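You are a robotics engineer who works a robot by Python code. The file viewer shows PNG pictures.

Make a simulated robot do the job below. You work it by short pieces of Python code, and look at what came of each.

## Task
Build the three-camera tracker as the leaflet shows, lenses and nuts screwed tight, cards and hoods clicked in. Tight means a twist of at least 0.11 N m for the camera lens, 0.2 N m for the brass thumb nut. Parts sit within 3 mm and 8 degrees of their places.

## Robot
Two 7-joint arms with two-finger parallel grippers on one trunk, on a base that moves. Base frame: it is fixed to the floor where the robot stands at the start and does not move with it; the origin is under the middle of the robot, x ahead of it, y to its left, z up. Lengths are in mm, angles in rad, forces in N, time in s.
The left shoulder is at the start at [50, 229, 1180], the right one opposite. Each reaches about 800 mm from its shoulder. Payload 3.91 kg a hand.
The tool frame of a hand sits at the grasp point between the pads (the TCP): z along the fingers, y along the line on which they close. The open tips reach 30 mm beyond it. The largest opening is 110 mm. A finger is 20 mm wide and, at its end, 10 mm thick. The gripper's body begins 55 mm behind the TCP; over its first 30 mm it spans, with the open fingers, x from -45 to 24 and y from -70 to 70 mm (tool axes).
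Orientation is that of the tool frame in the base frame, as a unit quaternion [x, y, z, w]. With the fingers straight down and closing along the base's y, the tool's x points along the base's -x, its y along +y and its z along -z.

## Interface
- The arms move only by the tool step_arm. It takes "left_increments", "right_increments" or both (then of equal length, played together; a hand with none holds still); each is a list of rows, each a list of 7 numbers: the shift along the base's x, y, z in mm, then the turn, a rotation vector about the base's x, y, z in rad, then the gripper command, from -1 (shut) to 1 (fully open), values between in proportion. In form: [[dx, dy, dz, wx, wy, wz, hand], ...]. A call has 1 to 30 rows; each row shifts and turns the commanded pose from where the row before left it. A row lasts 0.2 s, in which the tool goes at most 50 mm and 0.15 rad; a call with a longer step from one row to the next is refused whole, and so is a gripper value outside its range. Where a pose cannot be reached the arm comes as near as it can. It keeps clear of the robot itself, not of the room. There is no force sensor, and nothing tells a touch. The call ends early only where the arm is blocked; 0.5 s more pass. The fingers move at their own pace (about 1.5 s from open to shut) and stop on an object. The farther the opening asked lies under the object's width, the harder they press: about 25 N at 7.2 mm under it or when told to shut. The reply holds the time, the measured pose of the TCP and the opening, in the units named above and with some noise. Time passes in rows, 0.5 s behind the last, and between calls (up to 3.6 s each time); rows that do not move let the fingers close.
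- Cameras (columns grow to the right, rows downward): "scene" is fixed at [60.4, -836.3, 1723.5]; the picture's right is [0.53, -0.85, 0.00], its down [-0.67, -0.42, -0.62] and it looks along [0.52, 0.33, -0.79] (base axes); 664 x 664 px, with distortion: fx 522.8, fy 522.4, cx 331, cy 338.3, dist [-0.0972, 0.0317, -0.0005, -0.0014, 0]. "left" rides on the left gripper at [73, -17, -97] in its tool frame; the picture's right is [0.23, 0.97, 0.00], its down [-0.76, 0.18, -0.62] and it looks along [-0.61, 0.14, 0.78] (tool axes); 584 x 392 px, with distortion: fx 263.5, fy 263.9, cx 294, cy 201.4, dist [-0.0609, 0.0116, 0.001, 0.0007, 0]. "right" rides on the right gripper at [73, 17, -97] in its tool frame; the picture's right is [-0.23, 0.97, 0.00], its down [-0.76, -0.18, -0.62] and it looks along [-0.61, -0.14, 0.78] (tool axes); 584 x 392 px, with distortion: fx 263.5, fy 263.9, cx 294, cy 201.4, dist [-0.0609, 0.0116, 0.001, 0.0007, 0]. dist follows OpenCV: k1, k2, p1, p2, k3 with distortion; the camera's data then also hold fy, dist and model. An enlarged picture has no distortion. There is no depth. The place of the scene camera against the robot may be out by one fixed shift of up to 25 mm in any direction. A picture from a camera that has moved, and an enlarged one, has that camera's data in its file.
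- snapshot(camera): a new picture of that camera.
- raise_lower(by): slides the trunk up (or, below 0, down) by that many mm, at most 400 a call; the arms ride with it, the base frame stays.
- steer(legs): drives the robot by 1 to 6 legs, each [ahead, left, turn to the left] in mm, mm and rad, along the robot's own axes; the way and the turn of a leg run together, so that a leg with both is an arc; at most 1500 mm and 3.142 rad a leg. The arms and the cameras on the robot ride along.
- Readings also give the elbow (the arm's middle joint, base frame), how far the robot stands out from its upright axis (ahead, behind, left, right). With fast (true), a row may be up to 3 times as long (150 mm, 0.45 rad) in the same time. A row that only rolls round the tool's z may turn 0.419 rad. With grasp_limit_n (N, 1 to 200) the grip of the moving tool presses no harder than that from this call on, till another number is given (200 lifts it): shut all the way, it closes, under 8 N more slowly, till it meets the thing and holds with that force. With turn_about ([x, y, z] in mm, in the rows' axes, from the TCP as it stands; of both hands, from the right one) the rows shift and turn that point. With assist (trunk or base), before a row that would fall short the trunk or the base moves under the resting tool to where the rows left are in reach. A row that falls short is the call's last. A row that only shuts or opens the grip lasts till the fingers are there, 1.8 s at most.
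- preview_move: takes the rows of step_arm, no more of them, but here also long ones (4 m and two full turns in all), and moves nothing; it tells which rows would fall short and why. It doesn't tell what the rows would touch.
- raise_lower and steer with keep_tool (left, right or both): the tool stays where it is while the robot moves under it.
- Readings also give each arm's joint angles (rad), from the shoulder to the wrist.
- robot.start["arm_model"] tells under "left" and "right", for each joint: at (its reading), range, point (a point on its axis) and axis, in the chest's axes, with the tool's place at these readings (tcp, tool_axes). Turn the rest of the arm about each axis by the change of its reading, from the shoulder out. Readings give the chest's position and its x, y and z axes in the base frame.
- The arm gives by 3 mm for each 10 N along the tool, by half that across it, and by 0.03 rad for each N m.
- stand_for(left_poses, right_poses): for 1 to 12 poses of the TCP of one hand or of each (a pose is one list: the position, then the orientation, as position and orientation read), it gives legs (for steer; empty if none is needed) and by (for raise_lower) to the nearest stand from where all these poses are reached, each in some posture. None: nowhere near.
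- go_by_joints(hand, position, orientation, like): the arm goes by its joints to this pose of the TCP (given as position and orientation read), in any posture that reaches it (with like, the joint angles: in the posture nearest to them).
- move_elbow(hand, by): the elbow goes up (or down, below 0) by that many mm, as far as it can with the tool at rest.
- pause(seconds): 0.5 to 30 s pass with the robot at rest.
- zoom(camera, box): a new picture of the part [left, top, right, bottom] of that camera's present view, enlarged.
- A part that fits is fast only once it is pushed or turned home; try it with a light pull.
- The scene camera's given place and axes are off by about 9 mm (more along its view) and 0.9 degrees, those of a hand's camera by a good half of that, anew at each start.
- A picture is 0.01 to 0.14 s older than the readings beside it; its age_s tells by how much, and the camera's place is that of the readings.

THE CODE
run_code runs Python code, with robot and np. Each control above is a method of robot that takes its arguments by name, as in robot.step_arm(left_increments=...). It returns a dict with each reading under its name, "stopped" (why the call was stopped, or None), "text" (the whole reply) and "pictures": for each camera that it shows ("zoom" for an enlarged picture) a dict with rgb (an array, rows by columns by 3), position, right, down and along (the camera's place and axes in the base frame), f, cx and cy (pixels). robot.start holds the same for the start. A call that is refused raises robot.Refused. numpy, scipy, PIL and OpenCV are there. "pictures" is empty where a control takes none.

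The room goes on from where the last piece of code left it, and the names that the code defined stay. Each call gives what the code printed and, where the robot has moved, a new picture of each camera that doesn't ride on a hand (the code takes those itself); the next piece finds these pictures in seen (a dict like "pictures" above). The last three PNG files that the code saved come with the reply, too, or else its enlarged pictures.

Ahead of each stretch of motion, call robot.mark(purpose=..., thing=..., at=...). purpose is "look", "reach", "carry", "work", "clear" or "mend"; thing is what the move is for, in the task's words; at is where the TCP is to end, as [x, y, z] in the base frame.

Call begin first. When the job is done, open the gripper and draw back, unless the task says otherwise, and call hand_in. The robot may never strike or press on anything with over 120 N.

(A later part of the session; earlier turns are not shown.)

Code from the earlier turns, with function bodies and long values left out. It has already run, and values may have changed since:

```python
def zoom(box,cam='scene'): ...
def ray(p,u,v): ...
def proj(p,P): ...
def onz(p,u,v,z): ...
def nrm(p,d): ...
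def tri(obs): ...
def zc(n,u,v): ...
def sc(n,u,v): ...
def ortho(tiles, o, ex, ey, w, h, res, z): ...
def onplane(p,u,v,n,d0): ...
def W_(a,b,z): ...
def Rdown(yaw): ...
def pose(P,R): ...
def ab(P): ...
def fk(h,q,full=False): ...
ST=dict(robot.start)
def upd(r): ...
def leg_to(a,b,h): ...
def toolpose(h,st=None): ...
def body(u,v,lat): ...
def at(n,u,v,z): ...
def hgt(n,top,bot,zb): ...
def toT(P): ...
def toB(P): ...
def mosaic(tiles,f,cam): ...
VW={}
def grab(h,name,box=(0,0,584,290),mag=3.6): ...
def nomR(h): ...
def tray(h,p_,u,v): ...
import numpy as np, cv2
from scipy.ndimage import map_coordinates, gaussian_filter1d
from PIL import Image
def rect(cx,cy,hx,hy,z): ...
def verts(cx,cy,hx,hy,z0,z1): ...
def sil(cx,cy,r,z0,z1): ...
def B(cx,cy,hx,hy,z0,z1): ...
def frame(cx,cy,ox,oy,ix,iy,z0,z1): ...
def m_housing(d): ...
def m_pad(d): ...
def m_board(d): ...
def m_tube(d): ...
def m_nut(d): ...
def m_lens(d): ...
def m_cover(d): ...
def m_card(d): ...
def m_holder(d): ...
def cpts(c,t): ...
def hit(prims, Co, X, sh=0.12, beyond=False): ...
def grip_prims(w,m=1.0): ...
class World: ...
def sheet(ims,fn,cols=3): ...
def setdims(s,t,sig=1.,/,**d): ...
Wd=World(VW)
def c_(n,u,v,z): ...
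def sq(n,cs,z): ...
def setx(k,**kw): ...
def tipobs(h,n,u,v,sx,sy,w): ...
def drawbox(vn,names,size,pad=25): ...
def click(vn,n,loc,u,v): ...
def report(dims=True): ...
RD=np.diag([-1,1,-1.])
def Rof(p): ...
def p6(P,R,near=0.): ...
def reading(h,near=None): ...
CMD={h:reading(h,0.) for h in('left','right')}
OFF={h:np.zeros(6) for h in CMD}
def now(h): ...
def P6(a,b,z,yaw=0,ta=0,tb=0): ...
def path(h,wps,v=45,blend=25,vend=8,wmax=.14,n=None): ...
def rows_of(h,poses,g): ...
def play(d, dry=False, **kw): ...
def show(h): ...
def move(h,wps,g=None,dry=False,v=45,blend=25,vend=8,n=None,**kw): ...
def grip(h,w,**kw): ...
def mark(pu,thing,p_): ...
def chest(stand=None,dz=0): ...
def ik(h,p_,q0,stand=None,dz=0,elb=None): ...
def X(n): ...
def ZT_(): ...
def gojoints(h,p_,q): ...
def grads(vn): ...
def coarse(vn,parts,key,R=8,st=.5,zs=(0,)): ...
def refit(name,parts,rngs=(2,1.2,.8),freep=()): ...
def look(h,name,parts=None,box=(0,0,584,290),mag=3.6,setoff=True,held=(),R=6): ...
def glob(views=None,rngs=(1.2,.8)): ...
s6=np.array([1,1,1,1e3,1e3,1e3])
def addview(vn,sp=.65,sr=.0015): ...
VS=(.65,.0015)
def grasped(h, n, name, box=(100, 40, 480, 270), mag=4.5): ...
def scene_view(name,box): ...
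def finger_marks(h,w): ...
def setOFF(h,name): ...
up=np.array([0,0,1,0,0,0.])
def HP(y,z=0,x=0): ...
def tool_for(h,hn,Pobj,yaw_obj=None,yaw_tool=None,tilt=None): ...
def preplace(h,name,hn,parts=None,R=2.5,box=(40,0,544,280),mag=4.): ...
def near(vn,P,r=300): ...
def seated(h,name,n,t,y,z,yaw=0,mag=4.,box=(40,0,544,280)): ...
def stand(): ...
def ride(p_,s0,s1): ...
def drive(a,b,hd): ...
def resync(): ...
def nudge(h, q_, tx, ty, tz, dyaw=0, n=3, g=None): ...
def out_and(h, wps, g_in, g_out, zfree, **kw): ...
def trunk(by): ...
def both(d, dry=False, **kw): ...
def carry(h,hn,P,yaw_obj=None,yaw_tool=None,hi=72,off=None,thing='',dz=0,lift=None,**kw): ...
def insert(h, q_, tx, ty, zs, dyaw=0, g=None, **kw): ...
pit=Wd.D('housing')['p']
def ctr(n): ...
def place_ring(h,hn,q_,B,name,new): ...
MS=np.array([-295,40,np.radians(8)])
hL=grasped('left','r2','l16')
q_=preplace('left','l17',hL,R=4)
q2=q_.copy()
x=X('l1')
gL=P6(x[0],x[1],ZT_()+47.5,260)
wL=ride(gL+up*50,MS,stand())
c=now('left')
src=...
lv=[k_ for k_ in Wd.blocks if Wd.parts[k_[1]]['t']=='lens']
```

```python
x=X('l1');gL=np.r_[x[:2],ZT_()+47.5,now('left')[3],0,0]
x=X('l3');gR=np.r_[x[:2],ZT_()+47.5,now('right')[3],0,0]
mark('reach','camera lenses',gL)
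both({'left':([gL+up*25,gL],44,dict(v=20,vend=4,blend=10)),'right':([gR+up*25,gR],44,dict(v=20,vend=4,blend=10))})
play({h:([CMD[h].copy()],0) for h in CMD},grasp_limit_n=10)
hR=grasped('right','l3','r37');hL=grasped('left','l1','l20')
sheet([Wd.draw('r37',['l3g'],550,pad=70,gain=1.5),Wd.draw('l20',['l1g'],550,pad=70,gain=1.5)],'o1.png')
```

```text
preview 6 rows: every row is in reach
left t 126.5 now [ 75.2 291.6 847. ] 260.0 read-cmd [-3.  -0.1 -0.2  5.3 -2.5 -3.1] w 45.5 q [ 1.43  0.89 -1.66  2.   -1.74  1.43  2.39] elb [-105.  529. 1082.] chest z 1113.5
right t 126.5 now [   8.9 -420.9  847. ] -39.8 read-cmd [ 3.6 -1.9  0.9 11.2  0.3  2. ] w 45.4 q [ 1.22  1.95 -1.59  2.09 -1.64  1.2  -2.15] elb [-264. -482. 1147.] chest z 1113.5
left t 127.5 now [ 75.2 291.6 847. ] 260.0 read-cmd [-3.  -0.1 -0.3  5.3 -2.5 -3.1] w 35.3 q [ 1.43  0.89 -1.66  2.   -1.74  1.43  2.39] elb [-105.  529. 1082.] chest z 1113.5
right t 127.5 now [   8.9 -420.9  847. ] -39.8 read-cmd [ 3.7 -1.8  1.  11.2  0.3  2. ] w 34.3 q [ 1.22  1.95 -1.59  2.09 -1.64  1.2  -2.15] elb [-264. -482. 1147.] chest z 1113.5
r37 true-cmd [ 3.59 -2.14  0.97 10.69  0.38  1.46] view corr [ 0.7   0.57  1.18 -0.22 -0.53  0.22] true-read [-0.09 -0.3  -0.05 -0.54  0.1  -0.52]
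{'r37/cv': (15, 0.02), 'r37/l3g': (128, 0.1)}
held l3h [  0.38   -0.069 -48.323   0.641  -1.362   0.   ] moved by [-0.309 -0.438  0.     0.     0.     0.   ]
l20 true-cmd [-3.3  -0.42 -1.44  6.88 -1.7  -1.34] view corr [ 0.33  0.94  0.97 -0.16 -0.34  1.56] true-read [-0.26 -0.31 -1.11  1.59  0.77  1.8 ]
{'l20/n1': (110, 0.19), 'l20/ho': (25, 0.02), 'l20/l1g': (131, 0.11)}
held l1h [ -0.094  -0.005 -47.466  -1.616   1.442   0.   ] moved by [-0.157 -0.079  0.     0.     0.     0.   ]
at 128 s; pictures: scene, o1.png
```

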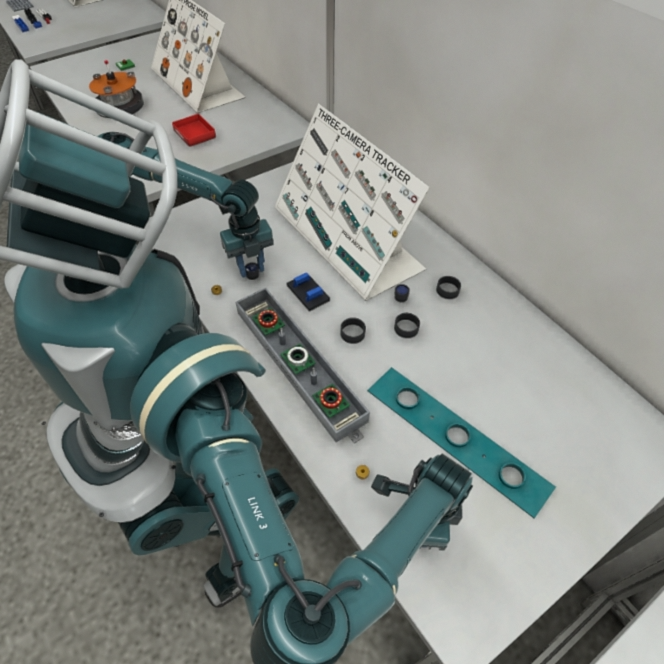

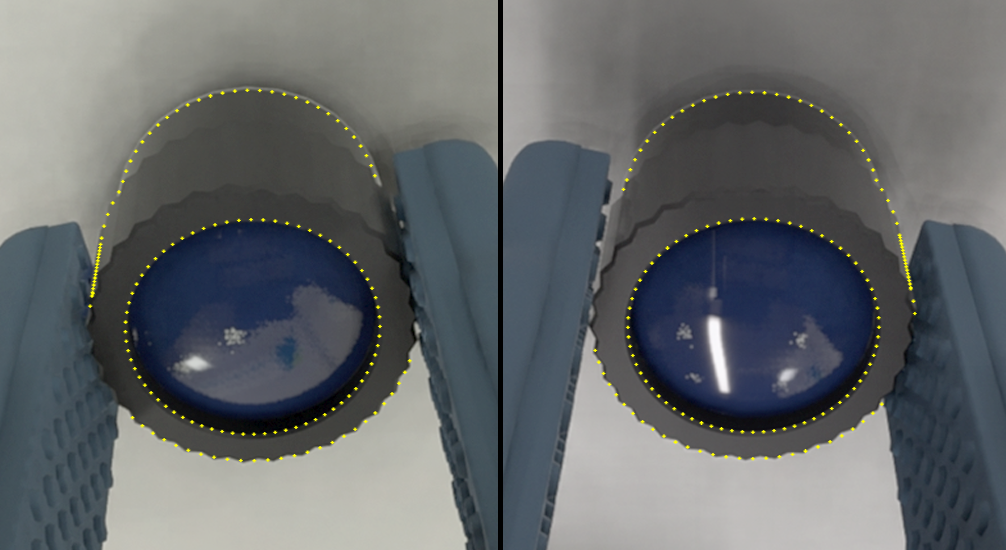

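```python
bx_,by_,bz_=ctr('B1')
carry('left',hL,HP(by_,36.5,bx_),yaw_tool=np.radians(260),off=[-3.6,-.3,-1.],thing='camera lens into the left mount',dz=4,hi=60,lift=54,blend=14,v=34)
q_=preplace('left','l21',hL,R=4);print(ctr('B1'))
Image.fromarray(Wd.draw('l21',[hL,'B1','H'],900,box=near('l21',HP(pit,40),450),gain=1.5)).save('o1.png')
```

```text
left t 129.9 now [ 28.4 133.2 883.5] 260.0 read-cmd [-4.  -0.1 -1.5  9.1 -5.6 -0.7] w 35.3 q [ 1.5   0.45 -1.64  2.1  -1.68  1.51  2.91] elb [ -11.  430. 1091.] chest z 1113.0
l21 true-cmd [-4.04 -0.86 -1.64  8.77 -1.32 -0.26] view corr [0.44 0.88 0.08 2.3  0.68 1.91] true-read [-0.08 -0.77 -0.15 -0.28  4.29  0.44]
{'l21/H': (344, 0.08), 'l21/h1': (53, 0.1), 'l21/ho': (137, 0.03), 'l21/c1': (56, 0.03), 'l21/c2': (82, 0.03), 'l21/B1': (131, 0.11), 'l21/R1': (57, 0.12)}
held change [-0.41 -0.1   0.16 -2.77  9.85  0.  ] {'l21/l1h': (131, 0.11)} | in housing frame [ -0.1  124.34  36.02] yaw -99.6 tilt [10.5  2.2]
(np.float64(0.357355026627927), np.float64(124.54186225142871), np.float64(17.056622922771425))
at 130 s; pictures: scene, o1.png
```

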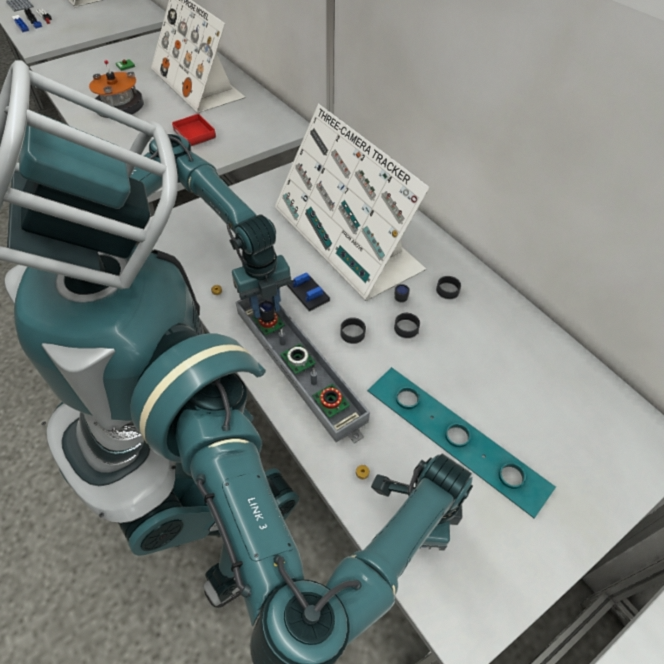

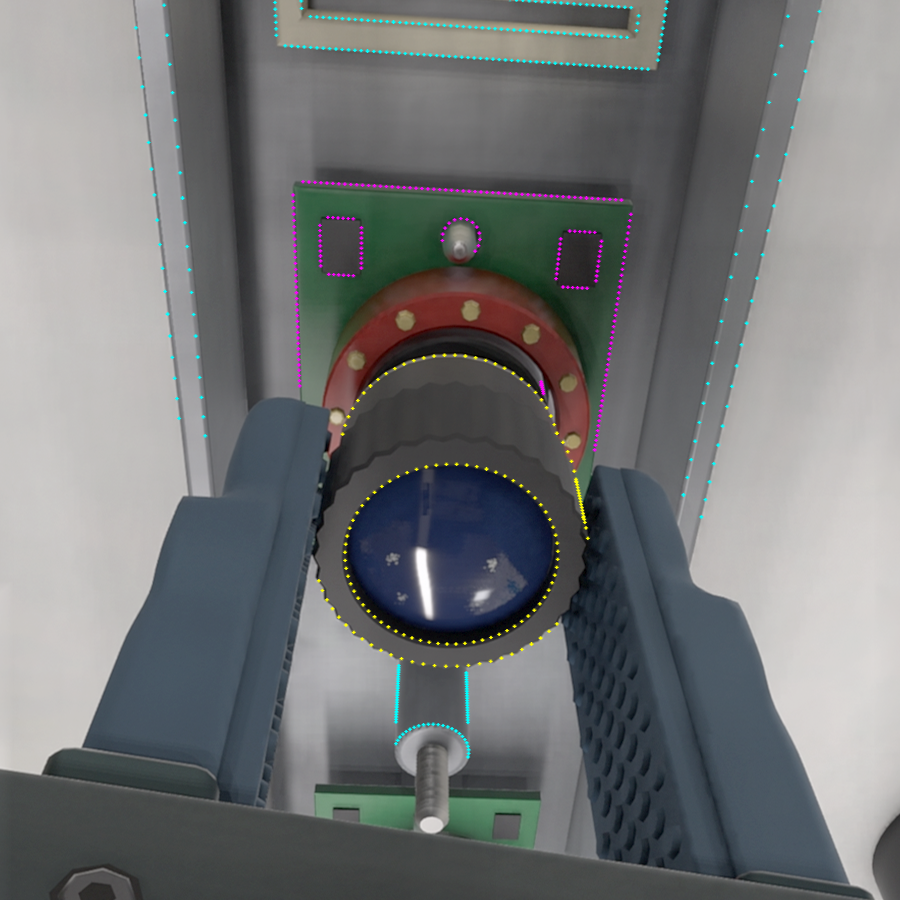

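```python
for hn_ in(hL,hR):
    Wd.x['pose:'+hn_]=Wd.pr['pose:'+hn_][0].copy();Wd.pr['pose:'+hn_][1][:]=[.15,.15,.4,.003,.003,1e-5]
q_[:2]=[-.08,124.1]
insert('left',q_,bx_,by_,[34.5,33,31.5,30.3])
q_=preplace('left','l22',hL,R=2)
scene_view('s5',[235,270,305,340])
sheet([Wd.draw('l22',[hL,'B1','H'],660,box=near('l22',HP(pit,40),400),gain=1.5),VW['s5']['rgb']],'o1.png')
```

```text
left t 130.9 now [ 28.4 133.1 877.1] 260.5 read-cmd [-3.1 -1.3 -0.3  9.1 -4.4  0.9] w 35.3 q [ 1.49  0.46 -1.65  2.09 -1.69  1.51  2.91] elb [ -12.  433. 1091.] chest z 1113.0
l22 true-cmd [-3.64 -0.31 -0.2   8.17 -1.03  0.15] view corr [ 0.   -0.41 -0.1   1.18  2.33  1.06] true-read [-0.55  0.95  0.08 -0.88  3.36 -0.73]
{'l22/H': (351, 0.12), 'l22/h1': (35, 0.06), 'l22/ho': (134, 0.05), 'l22/c1': (52, 0.04), 'l22/c2': (82, 0.03), 'l22/B1': (123, 0.22), 'l22/R1': (44, 0.32)}
held change [-0.07  0.02  0.13 -0.36  0.7   0.  ] {'l22/l1h': (130, 0.15)} | in housing frame [  0.79 124.98  31.71] yaw -99.63 tilt [1.4 1.7]
at 131 s; pictures: scene, o1.png
```

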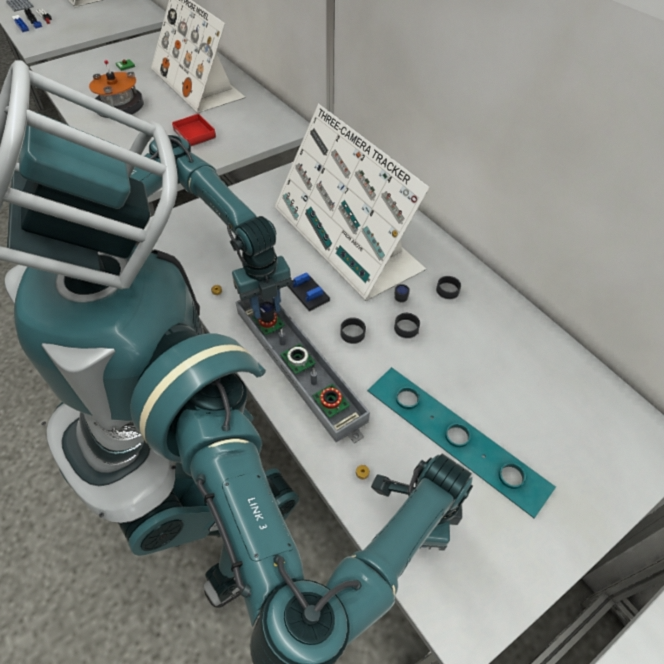

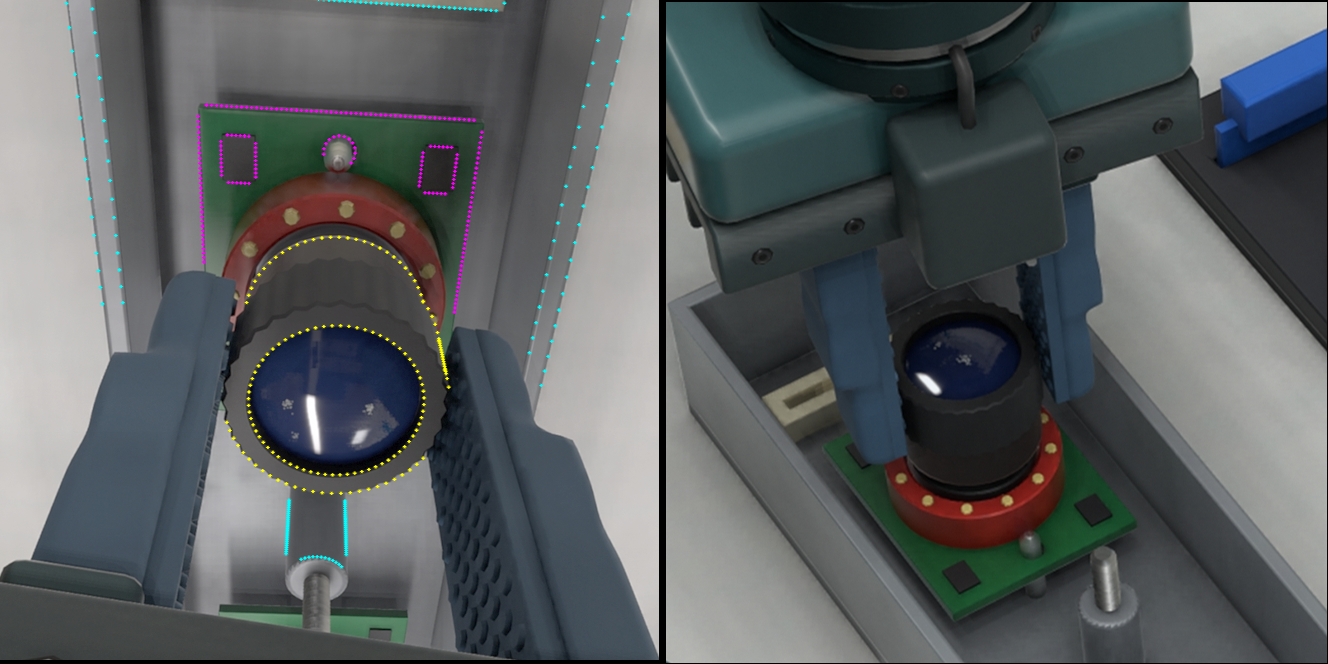

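```python
def turn_poses(h,deg,dz,axis=(0,0),dxy=(0,0),step=.38):
    # roll about the vertical through the part (axis: its place in the tool's level frame)
    c=CMD[h].copy();A=np.radians(deg);n=int(np.ceil(abs(A)/step))+1
    w=np.ones(n);w[0]=w[-1]=.5;s=np.cumsum(w)/w.sum();ps=[]
    def r2(y): return np.array([[np.cos(y),-np.sin(y)],[np.sin(y),np.cos(y)]])@np.array(axis)
    for i,t in enumerate(s):
        p_=c.copy();p_[3]+=A*t;p_[2]+=dz*t;p_[:2]+=r2(c[3])-r2(p_[3])+np.array(dxy)*min(1,(i+1)/2);ps.append(p_)
    return ps
ps=turn_poses('left',-315,-1.5,Wd.x['pose:'+hL][:2],(-.3,-.3))
t=play({'left':(ps,None)},True);assert 'short' not in t
mark('work','camera lens, screw in',ps[-1]+OFF['left'])
play({'left':(ps,None)})
q_=preplace('left','l23',hL,R=2)
scene_view('s6',[235,270,305,340])
sheet([Wd.draw('l23',[hL,'B1','H'],660,box=near('l23',HP(pit,40),400),gain=1.5),VW['s6']['rgb']],'o1.png')
```

```text
preview 16 rows: every row is in reach
left t 134.5 now [ 28.6 133.3 877.1] -54.5 read-cmd [-5.1  0.9 -0.7  2.5  3.   3.3] w 35.3 q [ 1.6   0.43 -1.78  2.08 -1.64  1.39 -2.58] elb [  -7.  427. 1127.] chest z 1117.4
l23 true-cmd [-3.76 -0.46 -0.11  9.32  1.82  0.66] view corr [ 0.81  0.86 -0.37 -1.92  0.86  6.63] true-read [ 1.38 -1.34  0.56  6.78 -1.18 -2.66]
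{'l23/H': (465, 0.05), 'l23/ho': (130, 0.06), 'l23/c1': (86, 0.08), 'l23/c2': (20, 0.01), 'l23/B2': (29, 0.08), 'l23/B1': (133, 0.12), 'l23/R1': (20, 0.12)}
held change [ 0.   -0.02 -0.22 -0.02 -0.14  0.  ] {'l23/l1h': (131, 0.16)} | in housing frame [  0.32 124.66  30.08] yaw -54.57 tilt [2.3 3.4]
at 134 s; pictures: scene, o1.png
```

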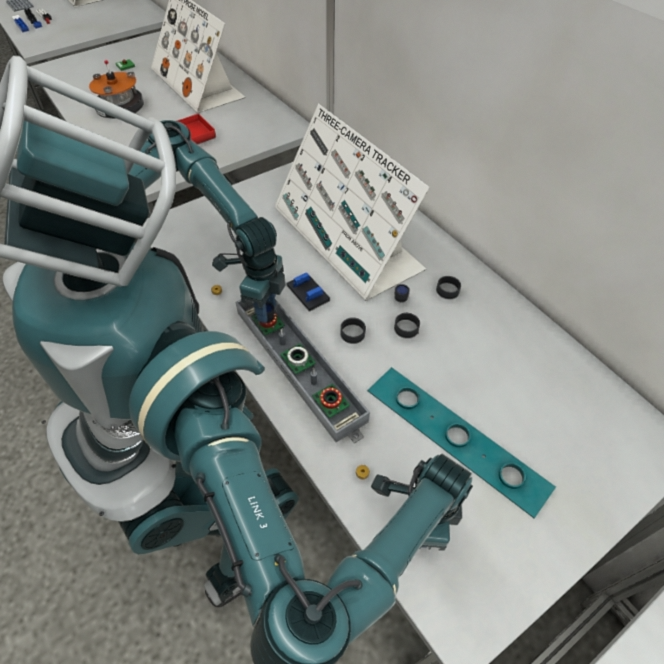

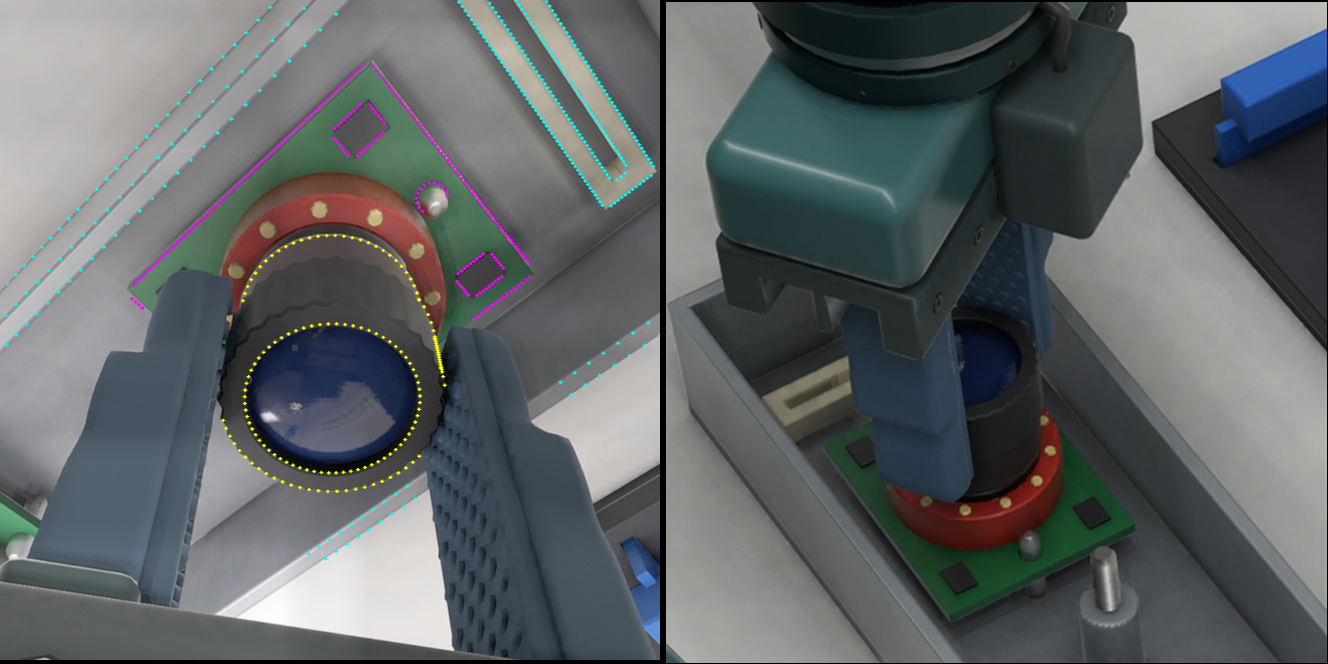

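```python
def knurl(vn,hn,N=None,r=None):
    t=Wd.parts[hn]['t'];d=Wd.D(t);P,R=Wd.ppose(hn,vn);v=VW[vn];g=v['rgb'].astype(np.float32).mean(2)
    th=np.radians(np.r_[np.arange(-55,55,.25)]);out=[]
    for a0 in(0,np.pi):
        sg=0
        for rr in np.arange(-.35,.36,.1):
            Xl=np.stack([(d['ro']+rr)*np.cos(th+a0),(d['ro']+rr)*np.sin(th+a0),d['h']+0*th],1);uv=Wd.proj(vn,Xl@R.T+P).astype(np.float32)
            sg=sg+cv2.remap(g,uv[None,:,0],uv[None,:,1],cv2.INTER_LINEAR)[0]
        sg=(sg-gaussian_filter1d(sg,30))*np.hanning(len(sg));Ns=np.arange(16,60) if N is None else np.array([N])
        F=np.exp(-1j*np.outer(Ns,th+a0))@sg;j=np.abs(F).argmax();out.append((int(Ns[j]),round(float(np.degrees(-np.angle(F[j]))/Ns[j]),2),int(abs(F[j])/100)))
    return out
for vn in('l21','l22','l23'): print(vn,knurl(vn,hL),knurl(vn,hL,36))
def regrip(h,deg,wopen,dz=0,dxy=(0,0),force=None):
    c=CMD[h].copy();ps=turn_poses(h,deg,dz,(0,0),dxy,step=.41)
    ps=[c]+ps+[ps[-1]];g=[wopen]*(len(ps)-1)+[0]
    t=play({h:(ps,g)},True);assert 'short' not in t
    return play({h:(ps,g)},**({} if force is None else dict(grasp_limit_n=force)))
def recapture(hn,z):
    e=Wd.pr['pose:'+hn];e[0][:]=[0,0,z,0,0,0];e[1][:]=[.7,.15,.8,.003,.003,1e-5];Wd.x['pose:'+hn]=e[0].copy()
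regrip('left',316,43,dz=1.2)
recapture(hL,-47.5);q_=preplace('left','l24',hL,R=2);print(Wd.x['pose:'+hL]*s6,knurl('l24',hL,36))
```

```text
l21 [(26, -2.86, 77), (31, -0.99, 21)] [(36, 0.32, 32), (36, 1.25, 6)]
l22 [(26, -2.75, 71), (31, -1.03, 18)] [(36, 0.02, 28), (36, 0.94, 7)]
l23 [(33, 4.07, 69), (37, 4.39, 16)] [(36, 3.16, 24), (36, -0.11, 15)]
preview 17 rows: every row is in reach
left t 139.0 now [ 28.5 133.2 878.4] 261.5 read-cmd [-2.  -0.4 -0.7  7.7  0.   0. ] w 34.6 q [ 1.48  0.45 -1.65  2.09 -1.7   1.51  2.92] elb [  -8.  430. 1091.] chest z 1116.6
l24 true-cmd [-3.11 -0.73 -0.56  8.63  0.56  0.62] view corr [-0.58 -0.59 -0.26  0.06  1.83  1.64] true-read [-1.12 -0.38  0.11  0.92  0.56  0.62]
{'l24/H': (345, 0.1), 'l24/h1': (31, 0.05), 'l24/ho': (138, 0.04), 'l24/c1': (54, 0.05), 'l24/c2': (82, 0.03), 'l24/B1': (122, 0.12), 'l24/R1': (43, 0.23)}
held change [-0.7  -0.04  0.59 -0.4   0.17  0.  ] {'l24/l1h': (126, 0.13)} | in housing frame [  1.14 124.89  31.47] yaw -98.61 tilt [0.8 1. ]
[ -0.697  -0.035 -46.914  -0.401   0.169   0.   ] [(36, -0.76, 17), (36, 1.44, 6)]
at 139 s; pictures: scene, 1227_zoom.png, 1228_zoom.png, 1229_zoom.png
```

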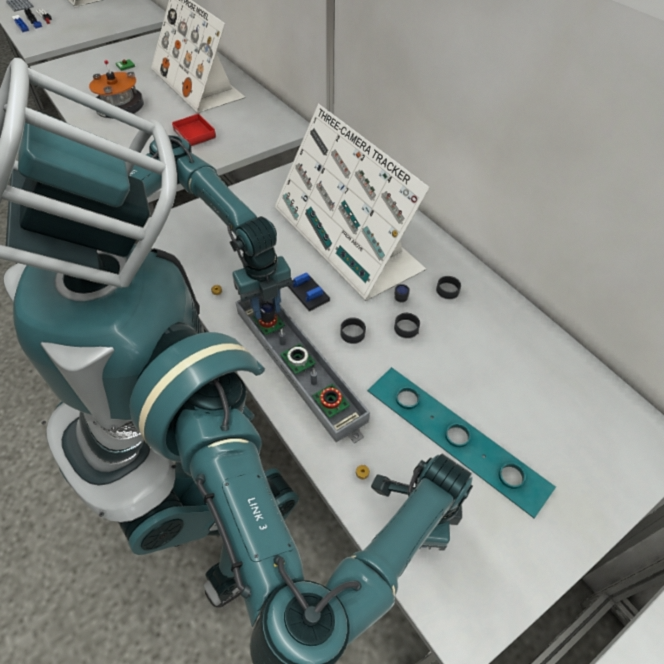

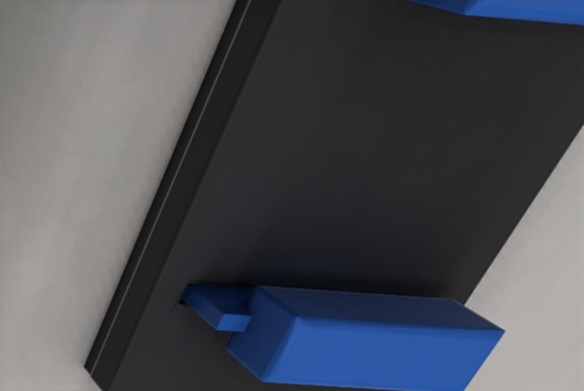

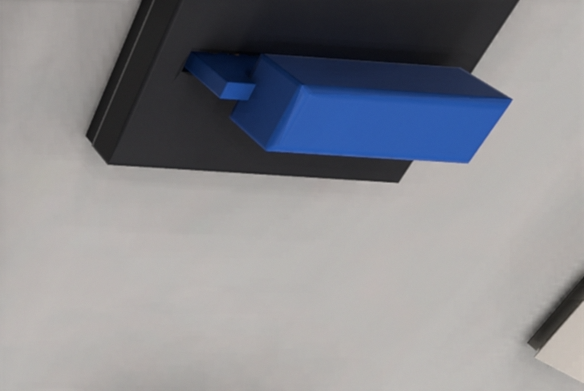

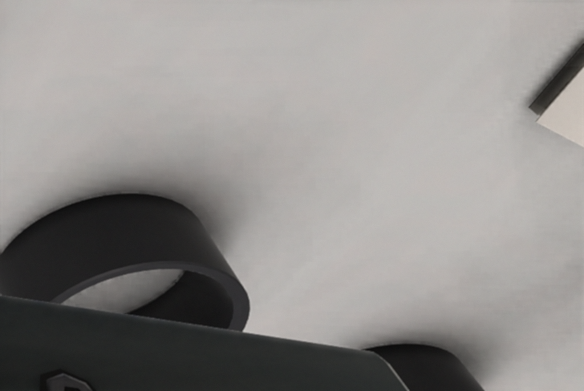

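```python
src=src.replace("            if v['cam']!='scene':\n                Pt","            for Pt,Rt,w_ in v.get('grips',[]): ok&=~hit(grip_prims(w_)+[B(73,0,22,40,-125,-72)],Rt.T@(C-Pt),(Xw-Pt)@Rt,sh=0)\n            if v['cam']!='scene':\n                Pt")
exec(src);Wd.__class__=World
def stereo(n,t,vh,vs,x0,free=True):
    Wd.parts[n]=dict(t=t,frame='H',on=False);Wd.add('pose:'+n,[*x0,0,0,0],[.6,.6,3,.004,.004,1e-5])
    VW[vs]['grips']=[(*Wd.tool(vh),VW[vh]['w'])]
    best=None
    for dz in(-1.5,0,1.5):
        Wd.x['pose:'+n]=np.array([*x0,0,0,0])+[0,0,dz,0,0,0]
        for rng in(1.3,.8,.5):
            for vn in(vh,vs): Wd.measure(vn,n,rng,occ=['H'])
            Wd.solve(free=['pose:'+n],keys=[(vh,n),(vs,n)],it=2,cs=rng)
        sc_=sum((np.abs(Wd.res(k_))/Wd.blocks[k_]['ppm']<.2).sum() for k_ in[(vh,n),(vs,n)] if k_ in Wd.blocks)
        if best is None or sc_>best[0]: best=(sc_,Wd.x['pose:'+n].copy())
    Wd.x['pose:'+n]=best[1];print(n,vh,vs,(best[1]*s6).round(2),best[0],Wd.stat([(vh,n),(vs,n)]))
    for vn in(vh,vs): Wd.blocks.pop((vn,n),None)
    return best[1]
scene_view('s7',[235,270,305,340])
for vh,vs in(('l22','s5'),('l23','s6'),('l24','s7')): stereo('L1','lens',vh,vs,(.4,124.6,30.5))
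def unroll(vn,n,rs=np.arange(15,19.5,.05)):
    d=Wd.D(Wd.parts[n]['t']);P,R=Wd.ppose(n,vn);th=np.radians(np.arange(-90,270,.3));T_,Rr=np.meshgrid(th,rs)
    Xl=np.stack([Rr*np.cos(T_),Rr*np.sin(T_),d['h']+0*T_],-1);uv=Wd.proj(vn,Xl.reshape(-1,3)@R.T+P).reshape(*T_.shape,2).astype(np.float32)
    im=cv2.remap(VW[vn]['rgb'],uv[...,0],uv[...,1],cv2.INTER_CUBIC);return (255*(im/255.)**.5).astype(np.uint8)
sheet([unroll(vn,hL) for vn in('l22','l23','l24')],'o1.png',1)
sheet([Wd.draw('l24',['L1'],600,pad=60,gain=1.6),Wd.draw('s7',['L1'],600,pad=90,gain=1.6)],'o2.png')
```

```text
L1 l22 s5 [  0.68 125.04  31.74   0.41   0.39   0.  ] 139 {'l22/L1': (130, 0.19), 's5/L1': (107, 0.16)}
L1 l23 s6 [  0.34 124.56  30.18  -0.26   0.9    0.  ] 120 {'l23/L1': (131, 0.15), 's6/L1': (70, 0.15)}
L1 l24 s7 [  0.88 124.61  30.36   0.93   1.3    0.  ] 141 {'l24/L1': (127, 0.23), 's7/L1': (101, 0.13)}
Traceback (most recent call last):
  File "code76", line 25, in <module>
    sheet([Wd.draw('l24',['L1'],600,pad=60,gain=1.6),Wd.draw('s7',['L1'],600,pad=90,gain=1.6)],'o2.png')
           ~~~~~~~^^^^^^^^^^^^^^^^^^^^^^^^^^^^^^^^^^
ValueError: zero-size array to reduction operation minimum which has no identity
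at 139 s; pictures: o1.png
```

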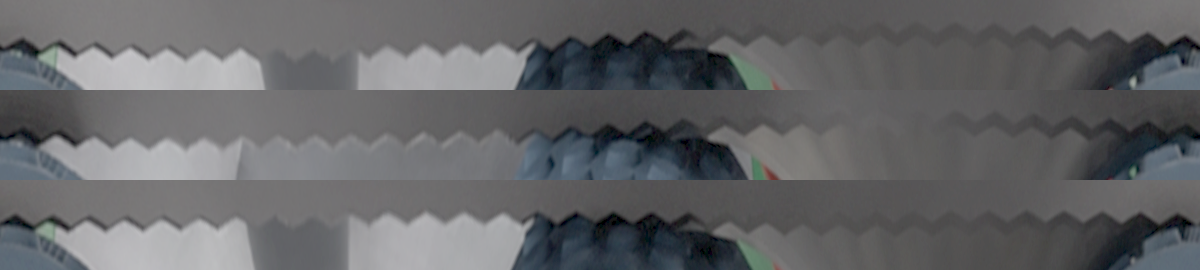

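```python
NS_={'k':100}
def check(h,n,t,hn,x0,sbox):
    NS_['k']+=1;vh=h[0]+str(NS_['k']);vs='s'+str(NS_['k'])
    look(h,vh,None,(40,0,544,280),4.,held=[hn],R=2);scene_view(vs,sbox)
    e=stereo(n,t,vh,vs,x0)
    # put the held part where the two cameras see it
    P,R=Wd.tool(vh);Pp,_=Wd.ppose(n);Wd.x['pose:'+hn][:]=0;Wd.x['pose:'+hn][:3]=(R@RD).T@(Pp-P)
    print('in grip',Wd.x['pose:'+hn][:3],'yaw true-cmd',round(OFF[h][3]*1e3,1));return vh,vs,e
def stroke(h,hn,deg,dz,dxy=(0,0),step=.38):
    ps=turn_poses(h,-deg,-dz,Wd.x['pose:'+hn][:2],dxy,step)
    t=play({h:(ps,None)},True);assert 'short' not in t
    play({h:(ps,None)})
Wd.x['pose:'+hL][:2]=[-.3,0]
stroke('left',hL,335,2.2,(-.3,0))
vh,vs,e=check('left','L1','lens',hL,(.4,124.6,28.5),[235,270,305,340])
sheet([unroll('l24',hL),unroll(vh,hL)],'o1.png',1)
```

```text
preview 17 rows: every row is in reach
left t 142.8 now [ 29.  132.9 875.7] -73.5 read-cmd [-4.   0.7  1.1  4.3 -3.5 -2.8] w 34.5 q [ 1.63  0.43 -1.8   2.09 -1.62  1.37 -2.91] elb [  -8.  427. 1126.] chest z 1114.5
l101 true-cmd [-3.73 -0.23  0.15 13.4  -2.24 -1.34] view corr [-1.26 -0.4  -1.06 -2.65  1.71  7.28] true-read [ 0.32 -0.96 -0.98  9.13  1.27  1.43]
{'l101/H': (385, 0.05), 'l101/ho': (200, 0.02), 'l101/c1': (104, 0.06), 'l101/c2': (82, 0.03), 'l101/B1': (121, 0.17), 'l101/R1': (27, 0.16)}
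L1 l101 s101 [  0.32 124.88  28.93   0.26   1.35   0.  ] 136 {'l101/L1': (124, 0.13), 's101/L1': (89, 0.12)}
in grip [ -0.306   0.034 -47.963] yaw true-cmd 13.4
at 143 s; pictures: scene, o1.png
```

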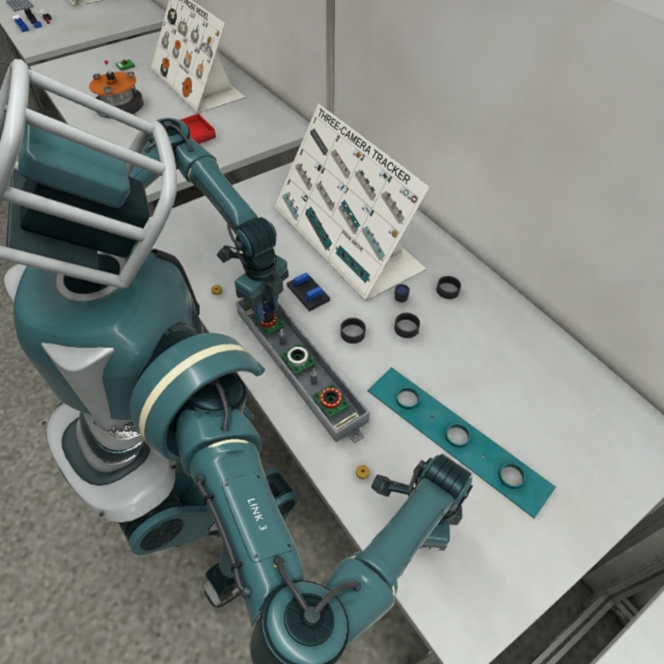

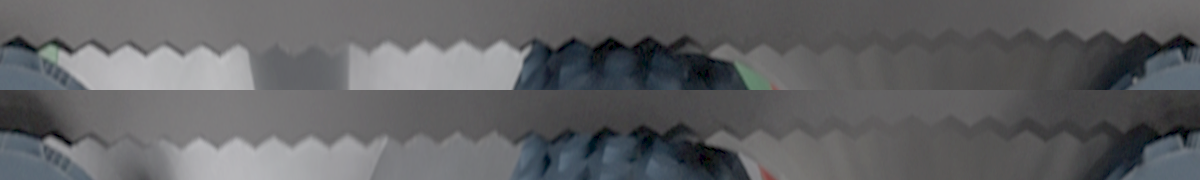

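```python
def release_twist(h,w,hn):
    y0=OFF[h][3];grip(h,w);NS_['k']+=1;look(h,h[0]+str(NS_['k']),None,(40,0,544,280),4.,held=[hn],R=2)
    print('spring-back mrad',round((y0-OFF[h][3])*1e3,1),'-> N m',round((y0-OFF[h][3])/.03,2))
def back(h,deg,w,dz=0,dxy=(0,0),force=None):
    ps=turn_poses(h,deg,dz,(0,0),dxy,step=.41);ps=ps+[ps[-1]];g=[w]*(len(ps)-1)+[0]
    t=play({h:(ps,g)},True);assert 'short' not in t
    return play({h:(ps,g)},**({} if force is None else dict(grasp_limit_n=force)))
release_twist('left',43,hL)
back('left',335,43,dz=.7)
va,_,e=check('left','L1','lens',hL,(.4,124.6,28.9),[235,270,305,340]);ia=unroll(va,hL)
stroke('left',hL,335,2.0)
vh,vs,e=check('left','L1','lens',hL,(.4,124.6,27.5),[235,270,305,340])
sheet([ia,unroll(vh,hL)],'o1.png',1)
```

```text
left t 143.3 now [ 28.4 133.4 876.4] -73.2 read-cmd [-4.4  0.3 -1.4  2.8  1.8 -0.8] w 43.3 q [ 1.63  0.43 -1.8   2.09 -1.63  1.36 -2.91] elb [  -8.  427. 1126.] chest z 1114.4
l102 true-cmd [-3.56 -0.2  -1.31  2.7  -0.82 -0.42] view corr [-0.37  0.24  0.06 -0.8   2.39  0.09] true-read [ 0.82 -0.46  0.06 -0.06 -2.63  0.43]
{'l102/H': (351, 0.09), 'l102/ho': (197, 0.05), 'l102/c1': (104, 0.07), 'l102/c2': (82, 0.05), 'l102/B1': (131, 0.16), 'l102/R1': (38, 0.21)}
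spring-back mrad 10.7 -> N m 0.36
preview 17 rows: every row is in reach
left t 147.8 now [ 28.5 133.5 875.7] 261.2 read-cmd [-4.3  0.3 -2.2  6.  -2.4 -3.2] w 34.4 q [ 1.48  0.46 -1.65  2.09 -1.7   1.5   2.92] elb [ -12.  430. 1087.] chest z 1114.7
l103 true-cmd [-3.57 -0.37 -1.95  6.2  -1.49 -1.66] view corr [-0.    0.58  0.07  0.28  2.21  1.8 ] true-read [ 0.71 -0.67  0.22  0.24  0.95  1.51]
{'l103/H': (341, 0.08), 'l103/h1': (29, 0.04), 'l103/ho': (133, 0.05), 'l103/c1': (48, 0.04), 'l103/c2': (82, 0.04), 'l103/B1': (121, 0.14), 'l103/R1': (27, 0.19)}
L1 l103 s103 [  0.5  124.88  29.37  -0.08   0.28   0.  ] 118 {'l103/L1': (126, 0.2), 's103/L1': (101, 0.18)}
in grip [ -0.398  -0.101 -46.126] yaw true-cmd 6.2
preview 17 rows: every row is in reach
left t 151.7 now [ 28.7 133.4 873. ] -73.6 read-cmd [-3.2 -0.3  0.6  2.8 -3.5 -2.8] w 34.1 q [ 1.64  0.43 -1.8   2.09 -1.62  1.36 -2.91] elb [  -6.  427. 1130.] chest z 1113.1
l104 true-cmd [-3.8  -0.84 -0.36  1.13 -0.76 -2.6 ] view corr [-0.44  0.21  0.   -0.3  -0.5  -0.83] true-read [-0.57 -0.53 -0.99 -1.63  2.75  0.18]
{'l104/H': (373, 0.09), 'l104/ho': (196, 0.04), 'l104/c1': (104, 0.06), 'l104/c2': (82, 0.04), 'l104/B1': (122, 0.18), 'l104/R1': (29, 0.13)}
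L1 l104 s104 [  0.38 124.42  28.41   0.84   2.08   0.  ] 155 {'l104/L1': (119, 0.12), 's104/L1': (87, 0.11)}
in grip [ -0.354  -0.045 -46.667] yaw true-cmd 1.1
at 152 s; pictures: scene, o1.png
```

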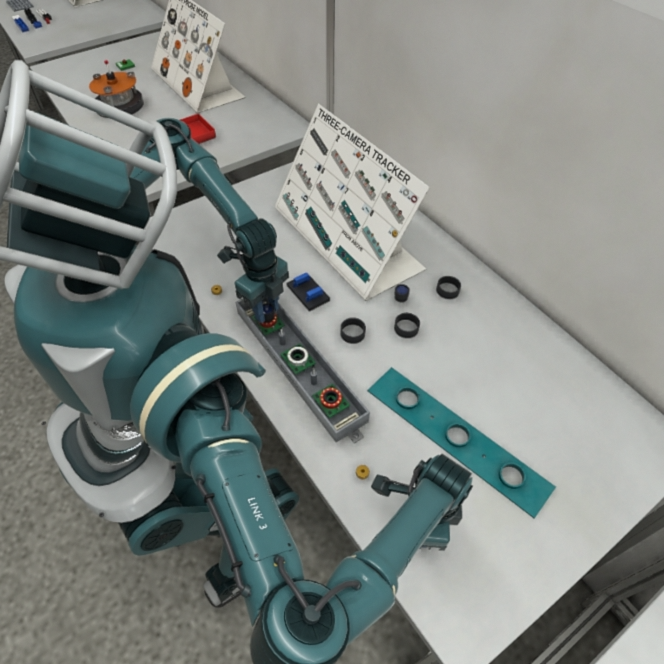

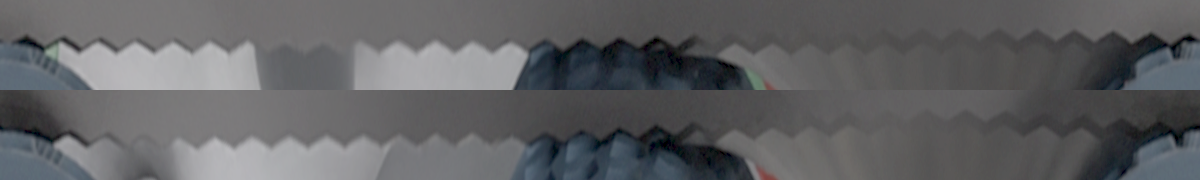

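```python
def refix(vn):
    v=VW[vn];ps=[n for n in v['parts'] if Wd.parts[n]['frame']=='table']
    for n in v['parts']:
        if n not in ps: Wd.blocks.pop((vn,n),None)
    v['parts']=ps;Wd.pr['view:'+vn][1][3:]=[.002,.002,.006]
    res=[]
    x0=Wd.x['view:'+vn].copy()
    for dy in(-.008,0,.008):
        Wd.x['view:'+vn]=Wd.pr['view:'+vn][0]+[*(x0[:3]-Wd.pr['view:'+vn][0][:3]),0,0,dy];refit(vn,ps,(2,1.2,.8,.5))
        sc_=sum((np.abs(Wd.res((vn,n)))/Wd.blocks[(vn,n)]['ppm']<.15).sum() for n in ps if (vn,n) in Wd.blocks);res.append((sc_,Wd.x['view:'+vn].copy()))
    Wd.x['view:'+vn]=max(res,key=lambda r:r[0])[1];refit(vn,ps,(.5,))
    tp=p6(*Wd.tool(vn),v['cmd'][3]);print(vn,[r[0] for r in res],'t-c',((tp-v['cmd'])*s6).round(1),'t-read',((tp-p6(v['tP'],v['tR'],tp[3]))*s6).round(1),'z',tp[2].round(2),'q7',v['q'][6],'w',v['w'])
for vn in('l21','l22','l23','l24','l101','l102','l103','l104'): refix(vn)
for vh,vs in(('l22','s5'),('l23','s6'),('l24','s7'),('l101','s101'),('l103','s103'),('l104','s104')): stereo('L1','lens',vh,vs,(.4,124.6,29.5))
sheet([VW[s_]['rgb'][250:620,130:500] for s_ in('s5','s6','s7','s101','s103','s104')],'o1.png')
```

```text
l21 [np.int64(593), np.int64(594), np.int64(595)] t-c [-4.1 -0.8 -1.7  8.5 -1.4 -0.8] t-read [-0.1 -0.7 -0.2 -0.6  4.2 -0.1] z 882.75 q7 2.913 w 35.3
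l22 [np.int64(591), np.int64(590), np.int64(589)] t-c [-3.7 -0.3 -0.4  7.7 -1.  -1.1] t-read [-0.6  1.  -0.1 -1.3  3.4 -2. ] z 878.4 q7 2.906 w 35.3
l23 [np.int64(563), np.int64(565), np.int64(564)] t-c [-3.8 -0.4 -0.1  9.2  1.1  0.3] t-read [ 1.4 -1.3  0.5  6.7 -1.9 -3. ] z 877.15 q7 -2.581 w 35.3
l24 [np.int64(589), np.int64(589), np.int64(590)] t-c [-3.2 -0.7 -0.7  8.3  0.5 -0.4] t-read [-1.2 -0.3 -0.   0.6  0.5 -0.4] z 877.78 q7 2.923 w 34.6
l101 [np.int64(657), np.int64(657), np.int64(657)] t-c [-3.7 -0.2  0.2 13.6 -2.2 -1. ] t-read [ 0.3 -1.  -0.9  9.4  1.4  1.8] z 876.48 q7 -2.909 w 34.5
l102 [np.int64(624), np.int64(624), np.int64(622)] t-c [-3.7 -0.1 -1.3  2.3 -0.8 -1.1] t-read [ 0.7 -0.4  0.  -0.5 -2.6 -0.3] z 874.93 q7 -2.911 w 43.3
l103 [np.int64(577), np.int64(576), np.int64(576)] t-c [-3.7 -0.4 -2.   6.1 -1.2 -2.7] t-read [ 0.6 -0.7  0.1  0.1  1.3  0.4] z 874.93 q7 2.923 w 34.4
l104 [np.int64(656), np.int64(656), np.int64(654)] t-c [-3.8 -0.8 -0.4  0.6 -0.4 -2.5] t-read [-0.5 -0.5 -1.  -2.1  3.1  0.3] z 874.57 q7 -2.911 w 34.1
L1 l22 s5 [  0.67 125.13  31.73   0.23   0.34   0.  ] 138 {'l22/L1': (131, 0.16), 's5/L1': (107, 0.17)}
L1 l23 s6 [  0.34 124.59  30.03  -0.07   0.89   0.  ] 121 {'l23/L1': (132, 0.16), 's6/L1': (72, 0.12)}
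L1 l24 s7 [  0.89 124.67  30.31   0.9    1.53   0.  ] 138 {'l24/L1': (128, 0.19), 's7/L1': (101, 0.14)}
L1 l101 s101 [  0.32 124.82  29.05   0.14   1.58   0.  ] 138 {'l101/L1': (123, 0.15), 's101/L1': (89, 0.12)}
L1 l103 s103 [  0.46 124.89  29.38  -0.39   0.35   0.  ] 129 {'l103/L1': (126, 0.15), 's103/L1': (99, 0.16)}
L1 l104 s104 [  0.42 124.46  28.35   0.59   2.01   0.  ] 148 {'l104/L1': (113, 0.2), 's104/L1': (71, 0.15)}
at 152 s; pictures: o1.png
```

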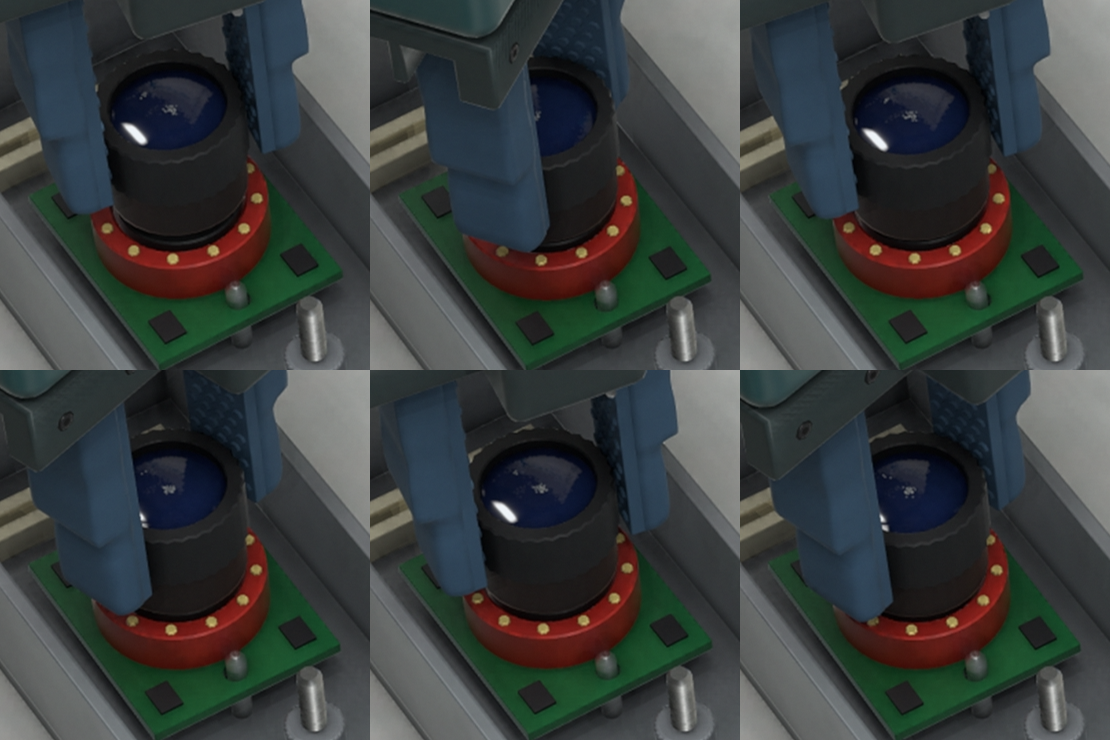

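```python
def phase(vn,n,N=None):
    d=Wd.D(Wd.parts[n]['t']);P,R=Wd.ppose(n,vn);v=VW[vn];g=v['rgb'].astype(np.float32).mean(2);out=[]
    for a0 in(0,np.pi):
        th=np.radians(np.arange(-60,60,.25))+a0;rs=np.arange(d['ro']-1.1,d['ro']+1.1,.05);T_,Rr=np.meshgrid(th,rs)
        uv=Wd.proj(vn,np.stack([Rr*np.cos(T_),Rr*np.sin(T_),d['h']+0*T_],-1).reshape(-1,3)@R.T+P).reshape(*T_.shape,2).astype(np.float32)
        im=cv2.remap(g,uv[...,0],uv[...,1],cv2.INTER_LINEAR);e=np.abs(gaussian_filter1d(im,2,axis=0,order=1))**2;rr=(e*rs[:,None]).sum(0)/(e.sum(0)+1e-9)
        sg=(rr-gaussian_filter1d(rr,30))*np.hanning(len(rr));Ns=np.arange(20,45) if N is None else np.array([N])
        F=np.exp(-1j*np.outer(Ns,th))@sg;j=np.abs(F).argmax();out.append((int(Ns[j]),round(float(np.degrees(-np.angle(F[j]))/Ns[j]),1),int(abs(F[j]))))
    return out
look('left','l105',['H','ho','c1','c2'],(40,0,544,280),4.,held=[hL],R=1)
for vn in('l21','l22','l23','l24','l101','l103','l104','l105'): print(vn,phase(vn,hL),phase(vn,hL,33))
print(robot.snapshot(camera='left')['pictures']['left']['age_s'],ST['clock'])
```

```text
l105 true-cmd [-3.74 -0.82 -0.38  0.89 -0.62 -2.39] view corr [-0.38  0.23 -0.01 -0.16 -0.29 -1.07] true-read [-0.51 -0.52 -1.   -1.87  2.89  0.39]
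{'l105/H': (374, 0.07), 'l105/ho': (196, 0.03), 'l105/c1': (104, 0.06), 'l105/c2': (82, 0.04)}
l21 [(32, -1.0, 25), (32, -0.7, 21)] [(33, -0.9, 24), (33, 4.8, 20)]
l22 [(32, -1.2, 31), (32, -0.7, 24)] [(33, -1.2, 29), (33, 4.8, 23)]
l23 [(32, -1.3, 27), (32, -1.1, 14)] [(33, -1.2, 25), (33, 4.4, 12)]
l24 [(35, -4.9, 19), (33, 4.1, 26)] [(33, -4.7, 16), (33, 4.1, 26)]
l101 [(31, -2.6, 17), (33, 3.8, 27)] [(33, -3.2, 12), (33, 3.8, 27)]
l103 [(32, 0.9, 26), (28, 4.3, 15)] [(33, 0.9, 26), (33, 4.9, 7)]
l104 [(33, 2.2, 27), (36, -1.8, 15)] [(33, 2.2, 27), (33, 4.2, 9)]
l105 [(33, 2.2, 27), (36, -1.6, 16)] [(33, 2.2, 27), (33, 4.2, 10)]
0.092 151.7
at 152 s; pictures: 1321_zoom.png, 1322_zoom.png, 1323_zoom.png
```

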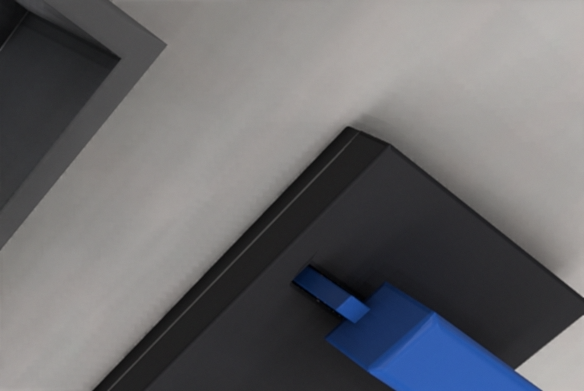

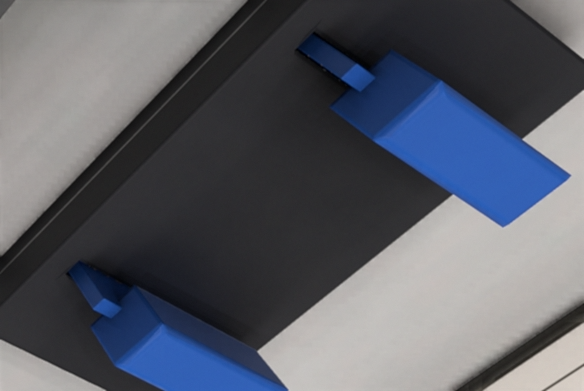

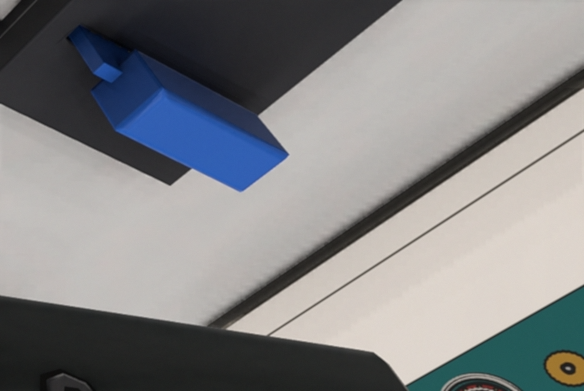

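```python
def static(): return [n for n in Wd.parts if Wd.parts[n]['on'] and Wd.parts[n]['frame']=='table']
def check(h,n,t,hn,x0,sbox,parts=None):
    NS_['k']+=1;vh=h[0]+str(NS_['k']);vs='s'+str(NS_['k'])
    global VS
    VS=(.65,.0025);look(h,vh,parts or static(),(40,0,544,280),4.,held=[hn],R=2);VS=(.65,.0015);scene_view(vs,sbox)
    e=stereo(n,t,vh,vs,x0)
    P,R=Wd.tool(vh);Pp,_=Wd.ppose(n);Wd.x['pose:'+hn][:]=0;Wd.x['pose:'+hn][:3]=(R@RD).T@(Pp-P)
    print('in grip',Wd.x['pose:'+hn][:3],'tool z',P[2].round(2),'yaw true-cmd',round(OFF[h][3]*1e3,1),'phase',phase(vh,hn,32 if t=='lens' else None));return vh,vs,e
def stroke(h,hn,deg,dz,dxy=(0,0),step=.41,settle=1):
    ps=turn_poses(h,-deg,-dz,Wd.x['pose:'+hn][:2],dxy,step);ps+=[ps[-1]]*settle
    t=play({h:(ps,None)},True);assert 'short' not in t
    play({h:(ps,None)})
SB1=[235,270,305,340]
regrip('left',335,43,dz=1.5)
va,_,e=check('left','L1','lens',hL,(.4,124.6,28.5),SB1);ia=unroll(va,hL)
stroke('left',hL,335,1.5)
vh,vs,e=check('left','L1','lens',hL,(.4,124.6,27.5),SB1)
sheet([ia,unroll(vh,hL)],'o1.png',1)
```

```text
preview 18 rows: every row is in reach
left t 156.5 now [ 28.5 132.9 876.1] 261.1 read-cmd [-2.9 -0.3 -0.5  7.7 -4.4  0.8] w 34.8 q [ 1.49  0.45 -1.65  2.09 -1.69  1.5   2.92] elb [ -14.  432. 1088.] chest z 1111.7
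l105 true-cmd [-3.41 -0.93 -1.62  7.6  -1.7  -0.39] view corr [-0.5  -0.12  0.59  0.42  1.22  2.53] true-read [-0.49 -0.66 -1.15 -0.12  2.69 -1.23]
{'l105/H': (331, 0.05), 'l105/h1': (29, 0.06), 'l105/ho': (132, 0.03), 'l105/c1': (50, 0.04), 'l105/c2': (82, 0.03)}
L1 l105 s105 [  0.75 124.72  28.3    0.74   0.75   0.  ] 137 {'l105/L1': (131, 0.21), 's105/L1': (102, 0.13)}
in grip [ -0.753  -0.174 -47.025] tool z 874.85 yaw true-cmd 7.6 phase [(32, -5.1, 26), (32, 4.2, 4)]
preview 17 rows: every row is in reach
left t 160.1 now [ 29.2 132.9 873.4] -73.6 read-cmd [-3.5 -0.   0.7  5.6 -7.3  3.4] w 35.2 q [ 1.62  0.44 -1.79  2.09 -1.63  1.37 -2.92] elb [ -10.  425. 1124.] chest z 1116.2
l106 true-cmd [-4.01 -0.49 -0.35 11.03 -5.34  2.57] view corr [-0.09  0.6   0.63 -1.56  1.15  7.02] true-read [-0.52 -0.44 -1.07  5.45  1.91 -0.81]
{'l106/H': (360, 0.04), 'l106/ho': (197, 0.03), 'l106/c1': (104, 0.06), 'l106/c2': (82, 0.04)}
L1 l106 s106 [  0.31 125.06  27.94   0.79   0.29   0.  ] 141 {'l106/L1': (130, 0.17), 's106/L1': (90, 0.12)}
in grip [ -0.729   0.132 -47.152] tool z 874.63 yaw true-cmd 11.0 phase [(32, 5.0, 28), (32, -5.5, 6)]
at 160 s; pictures: scene, o1.png
```

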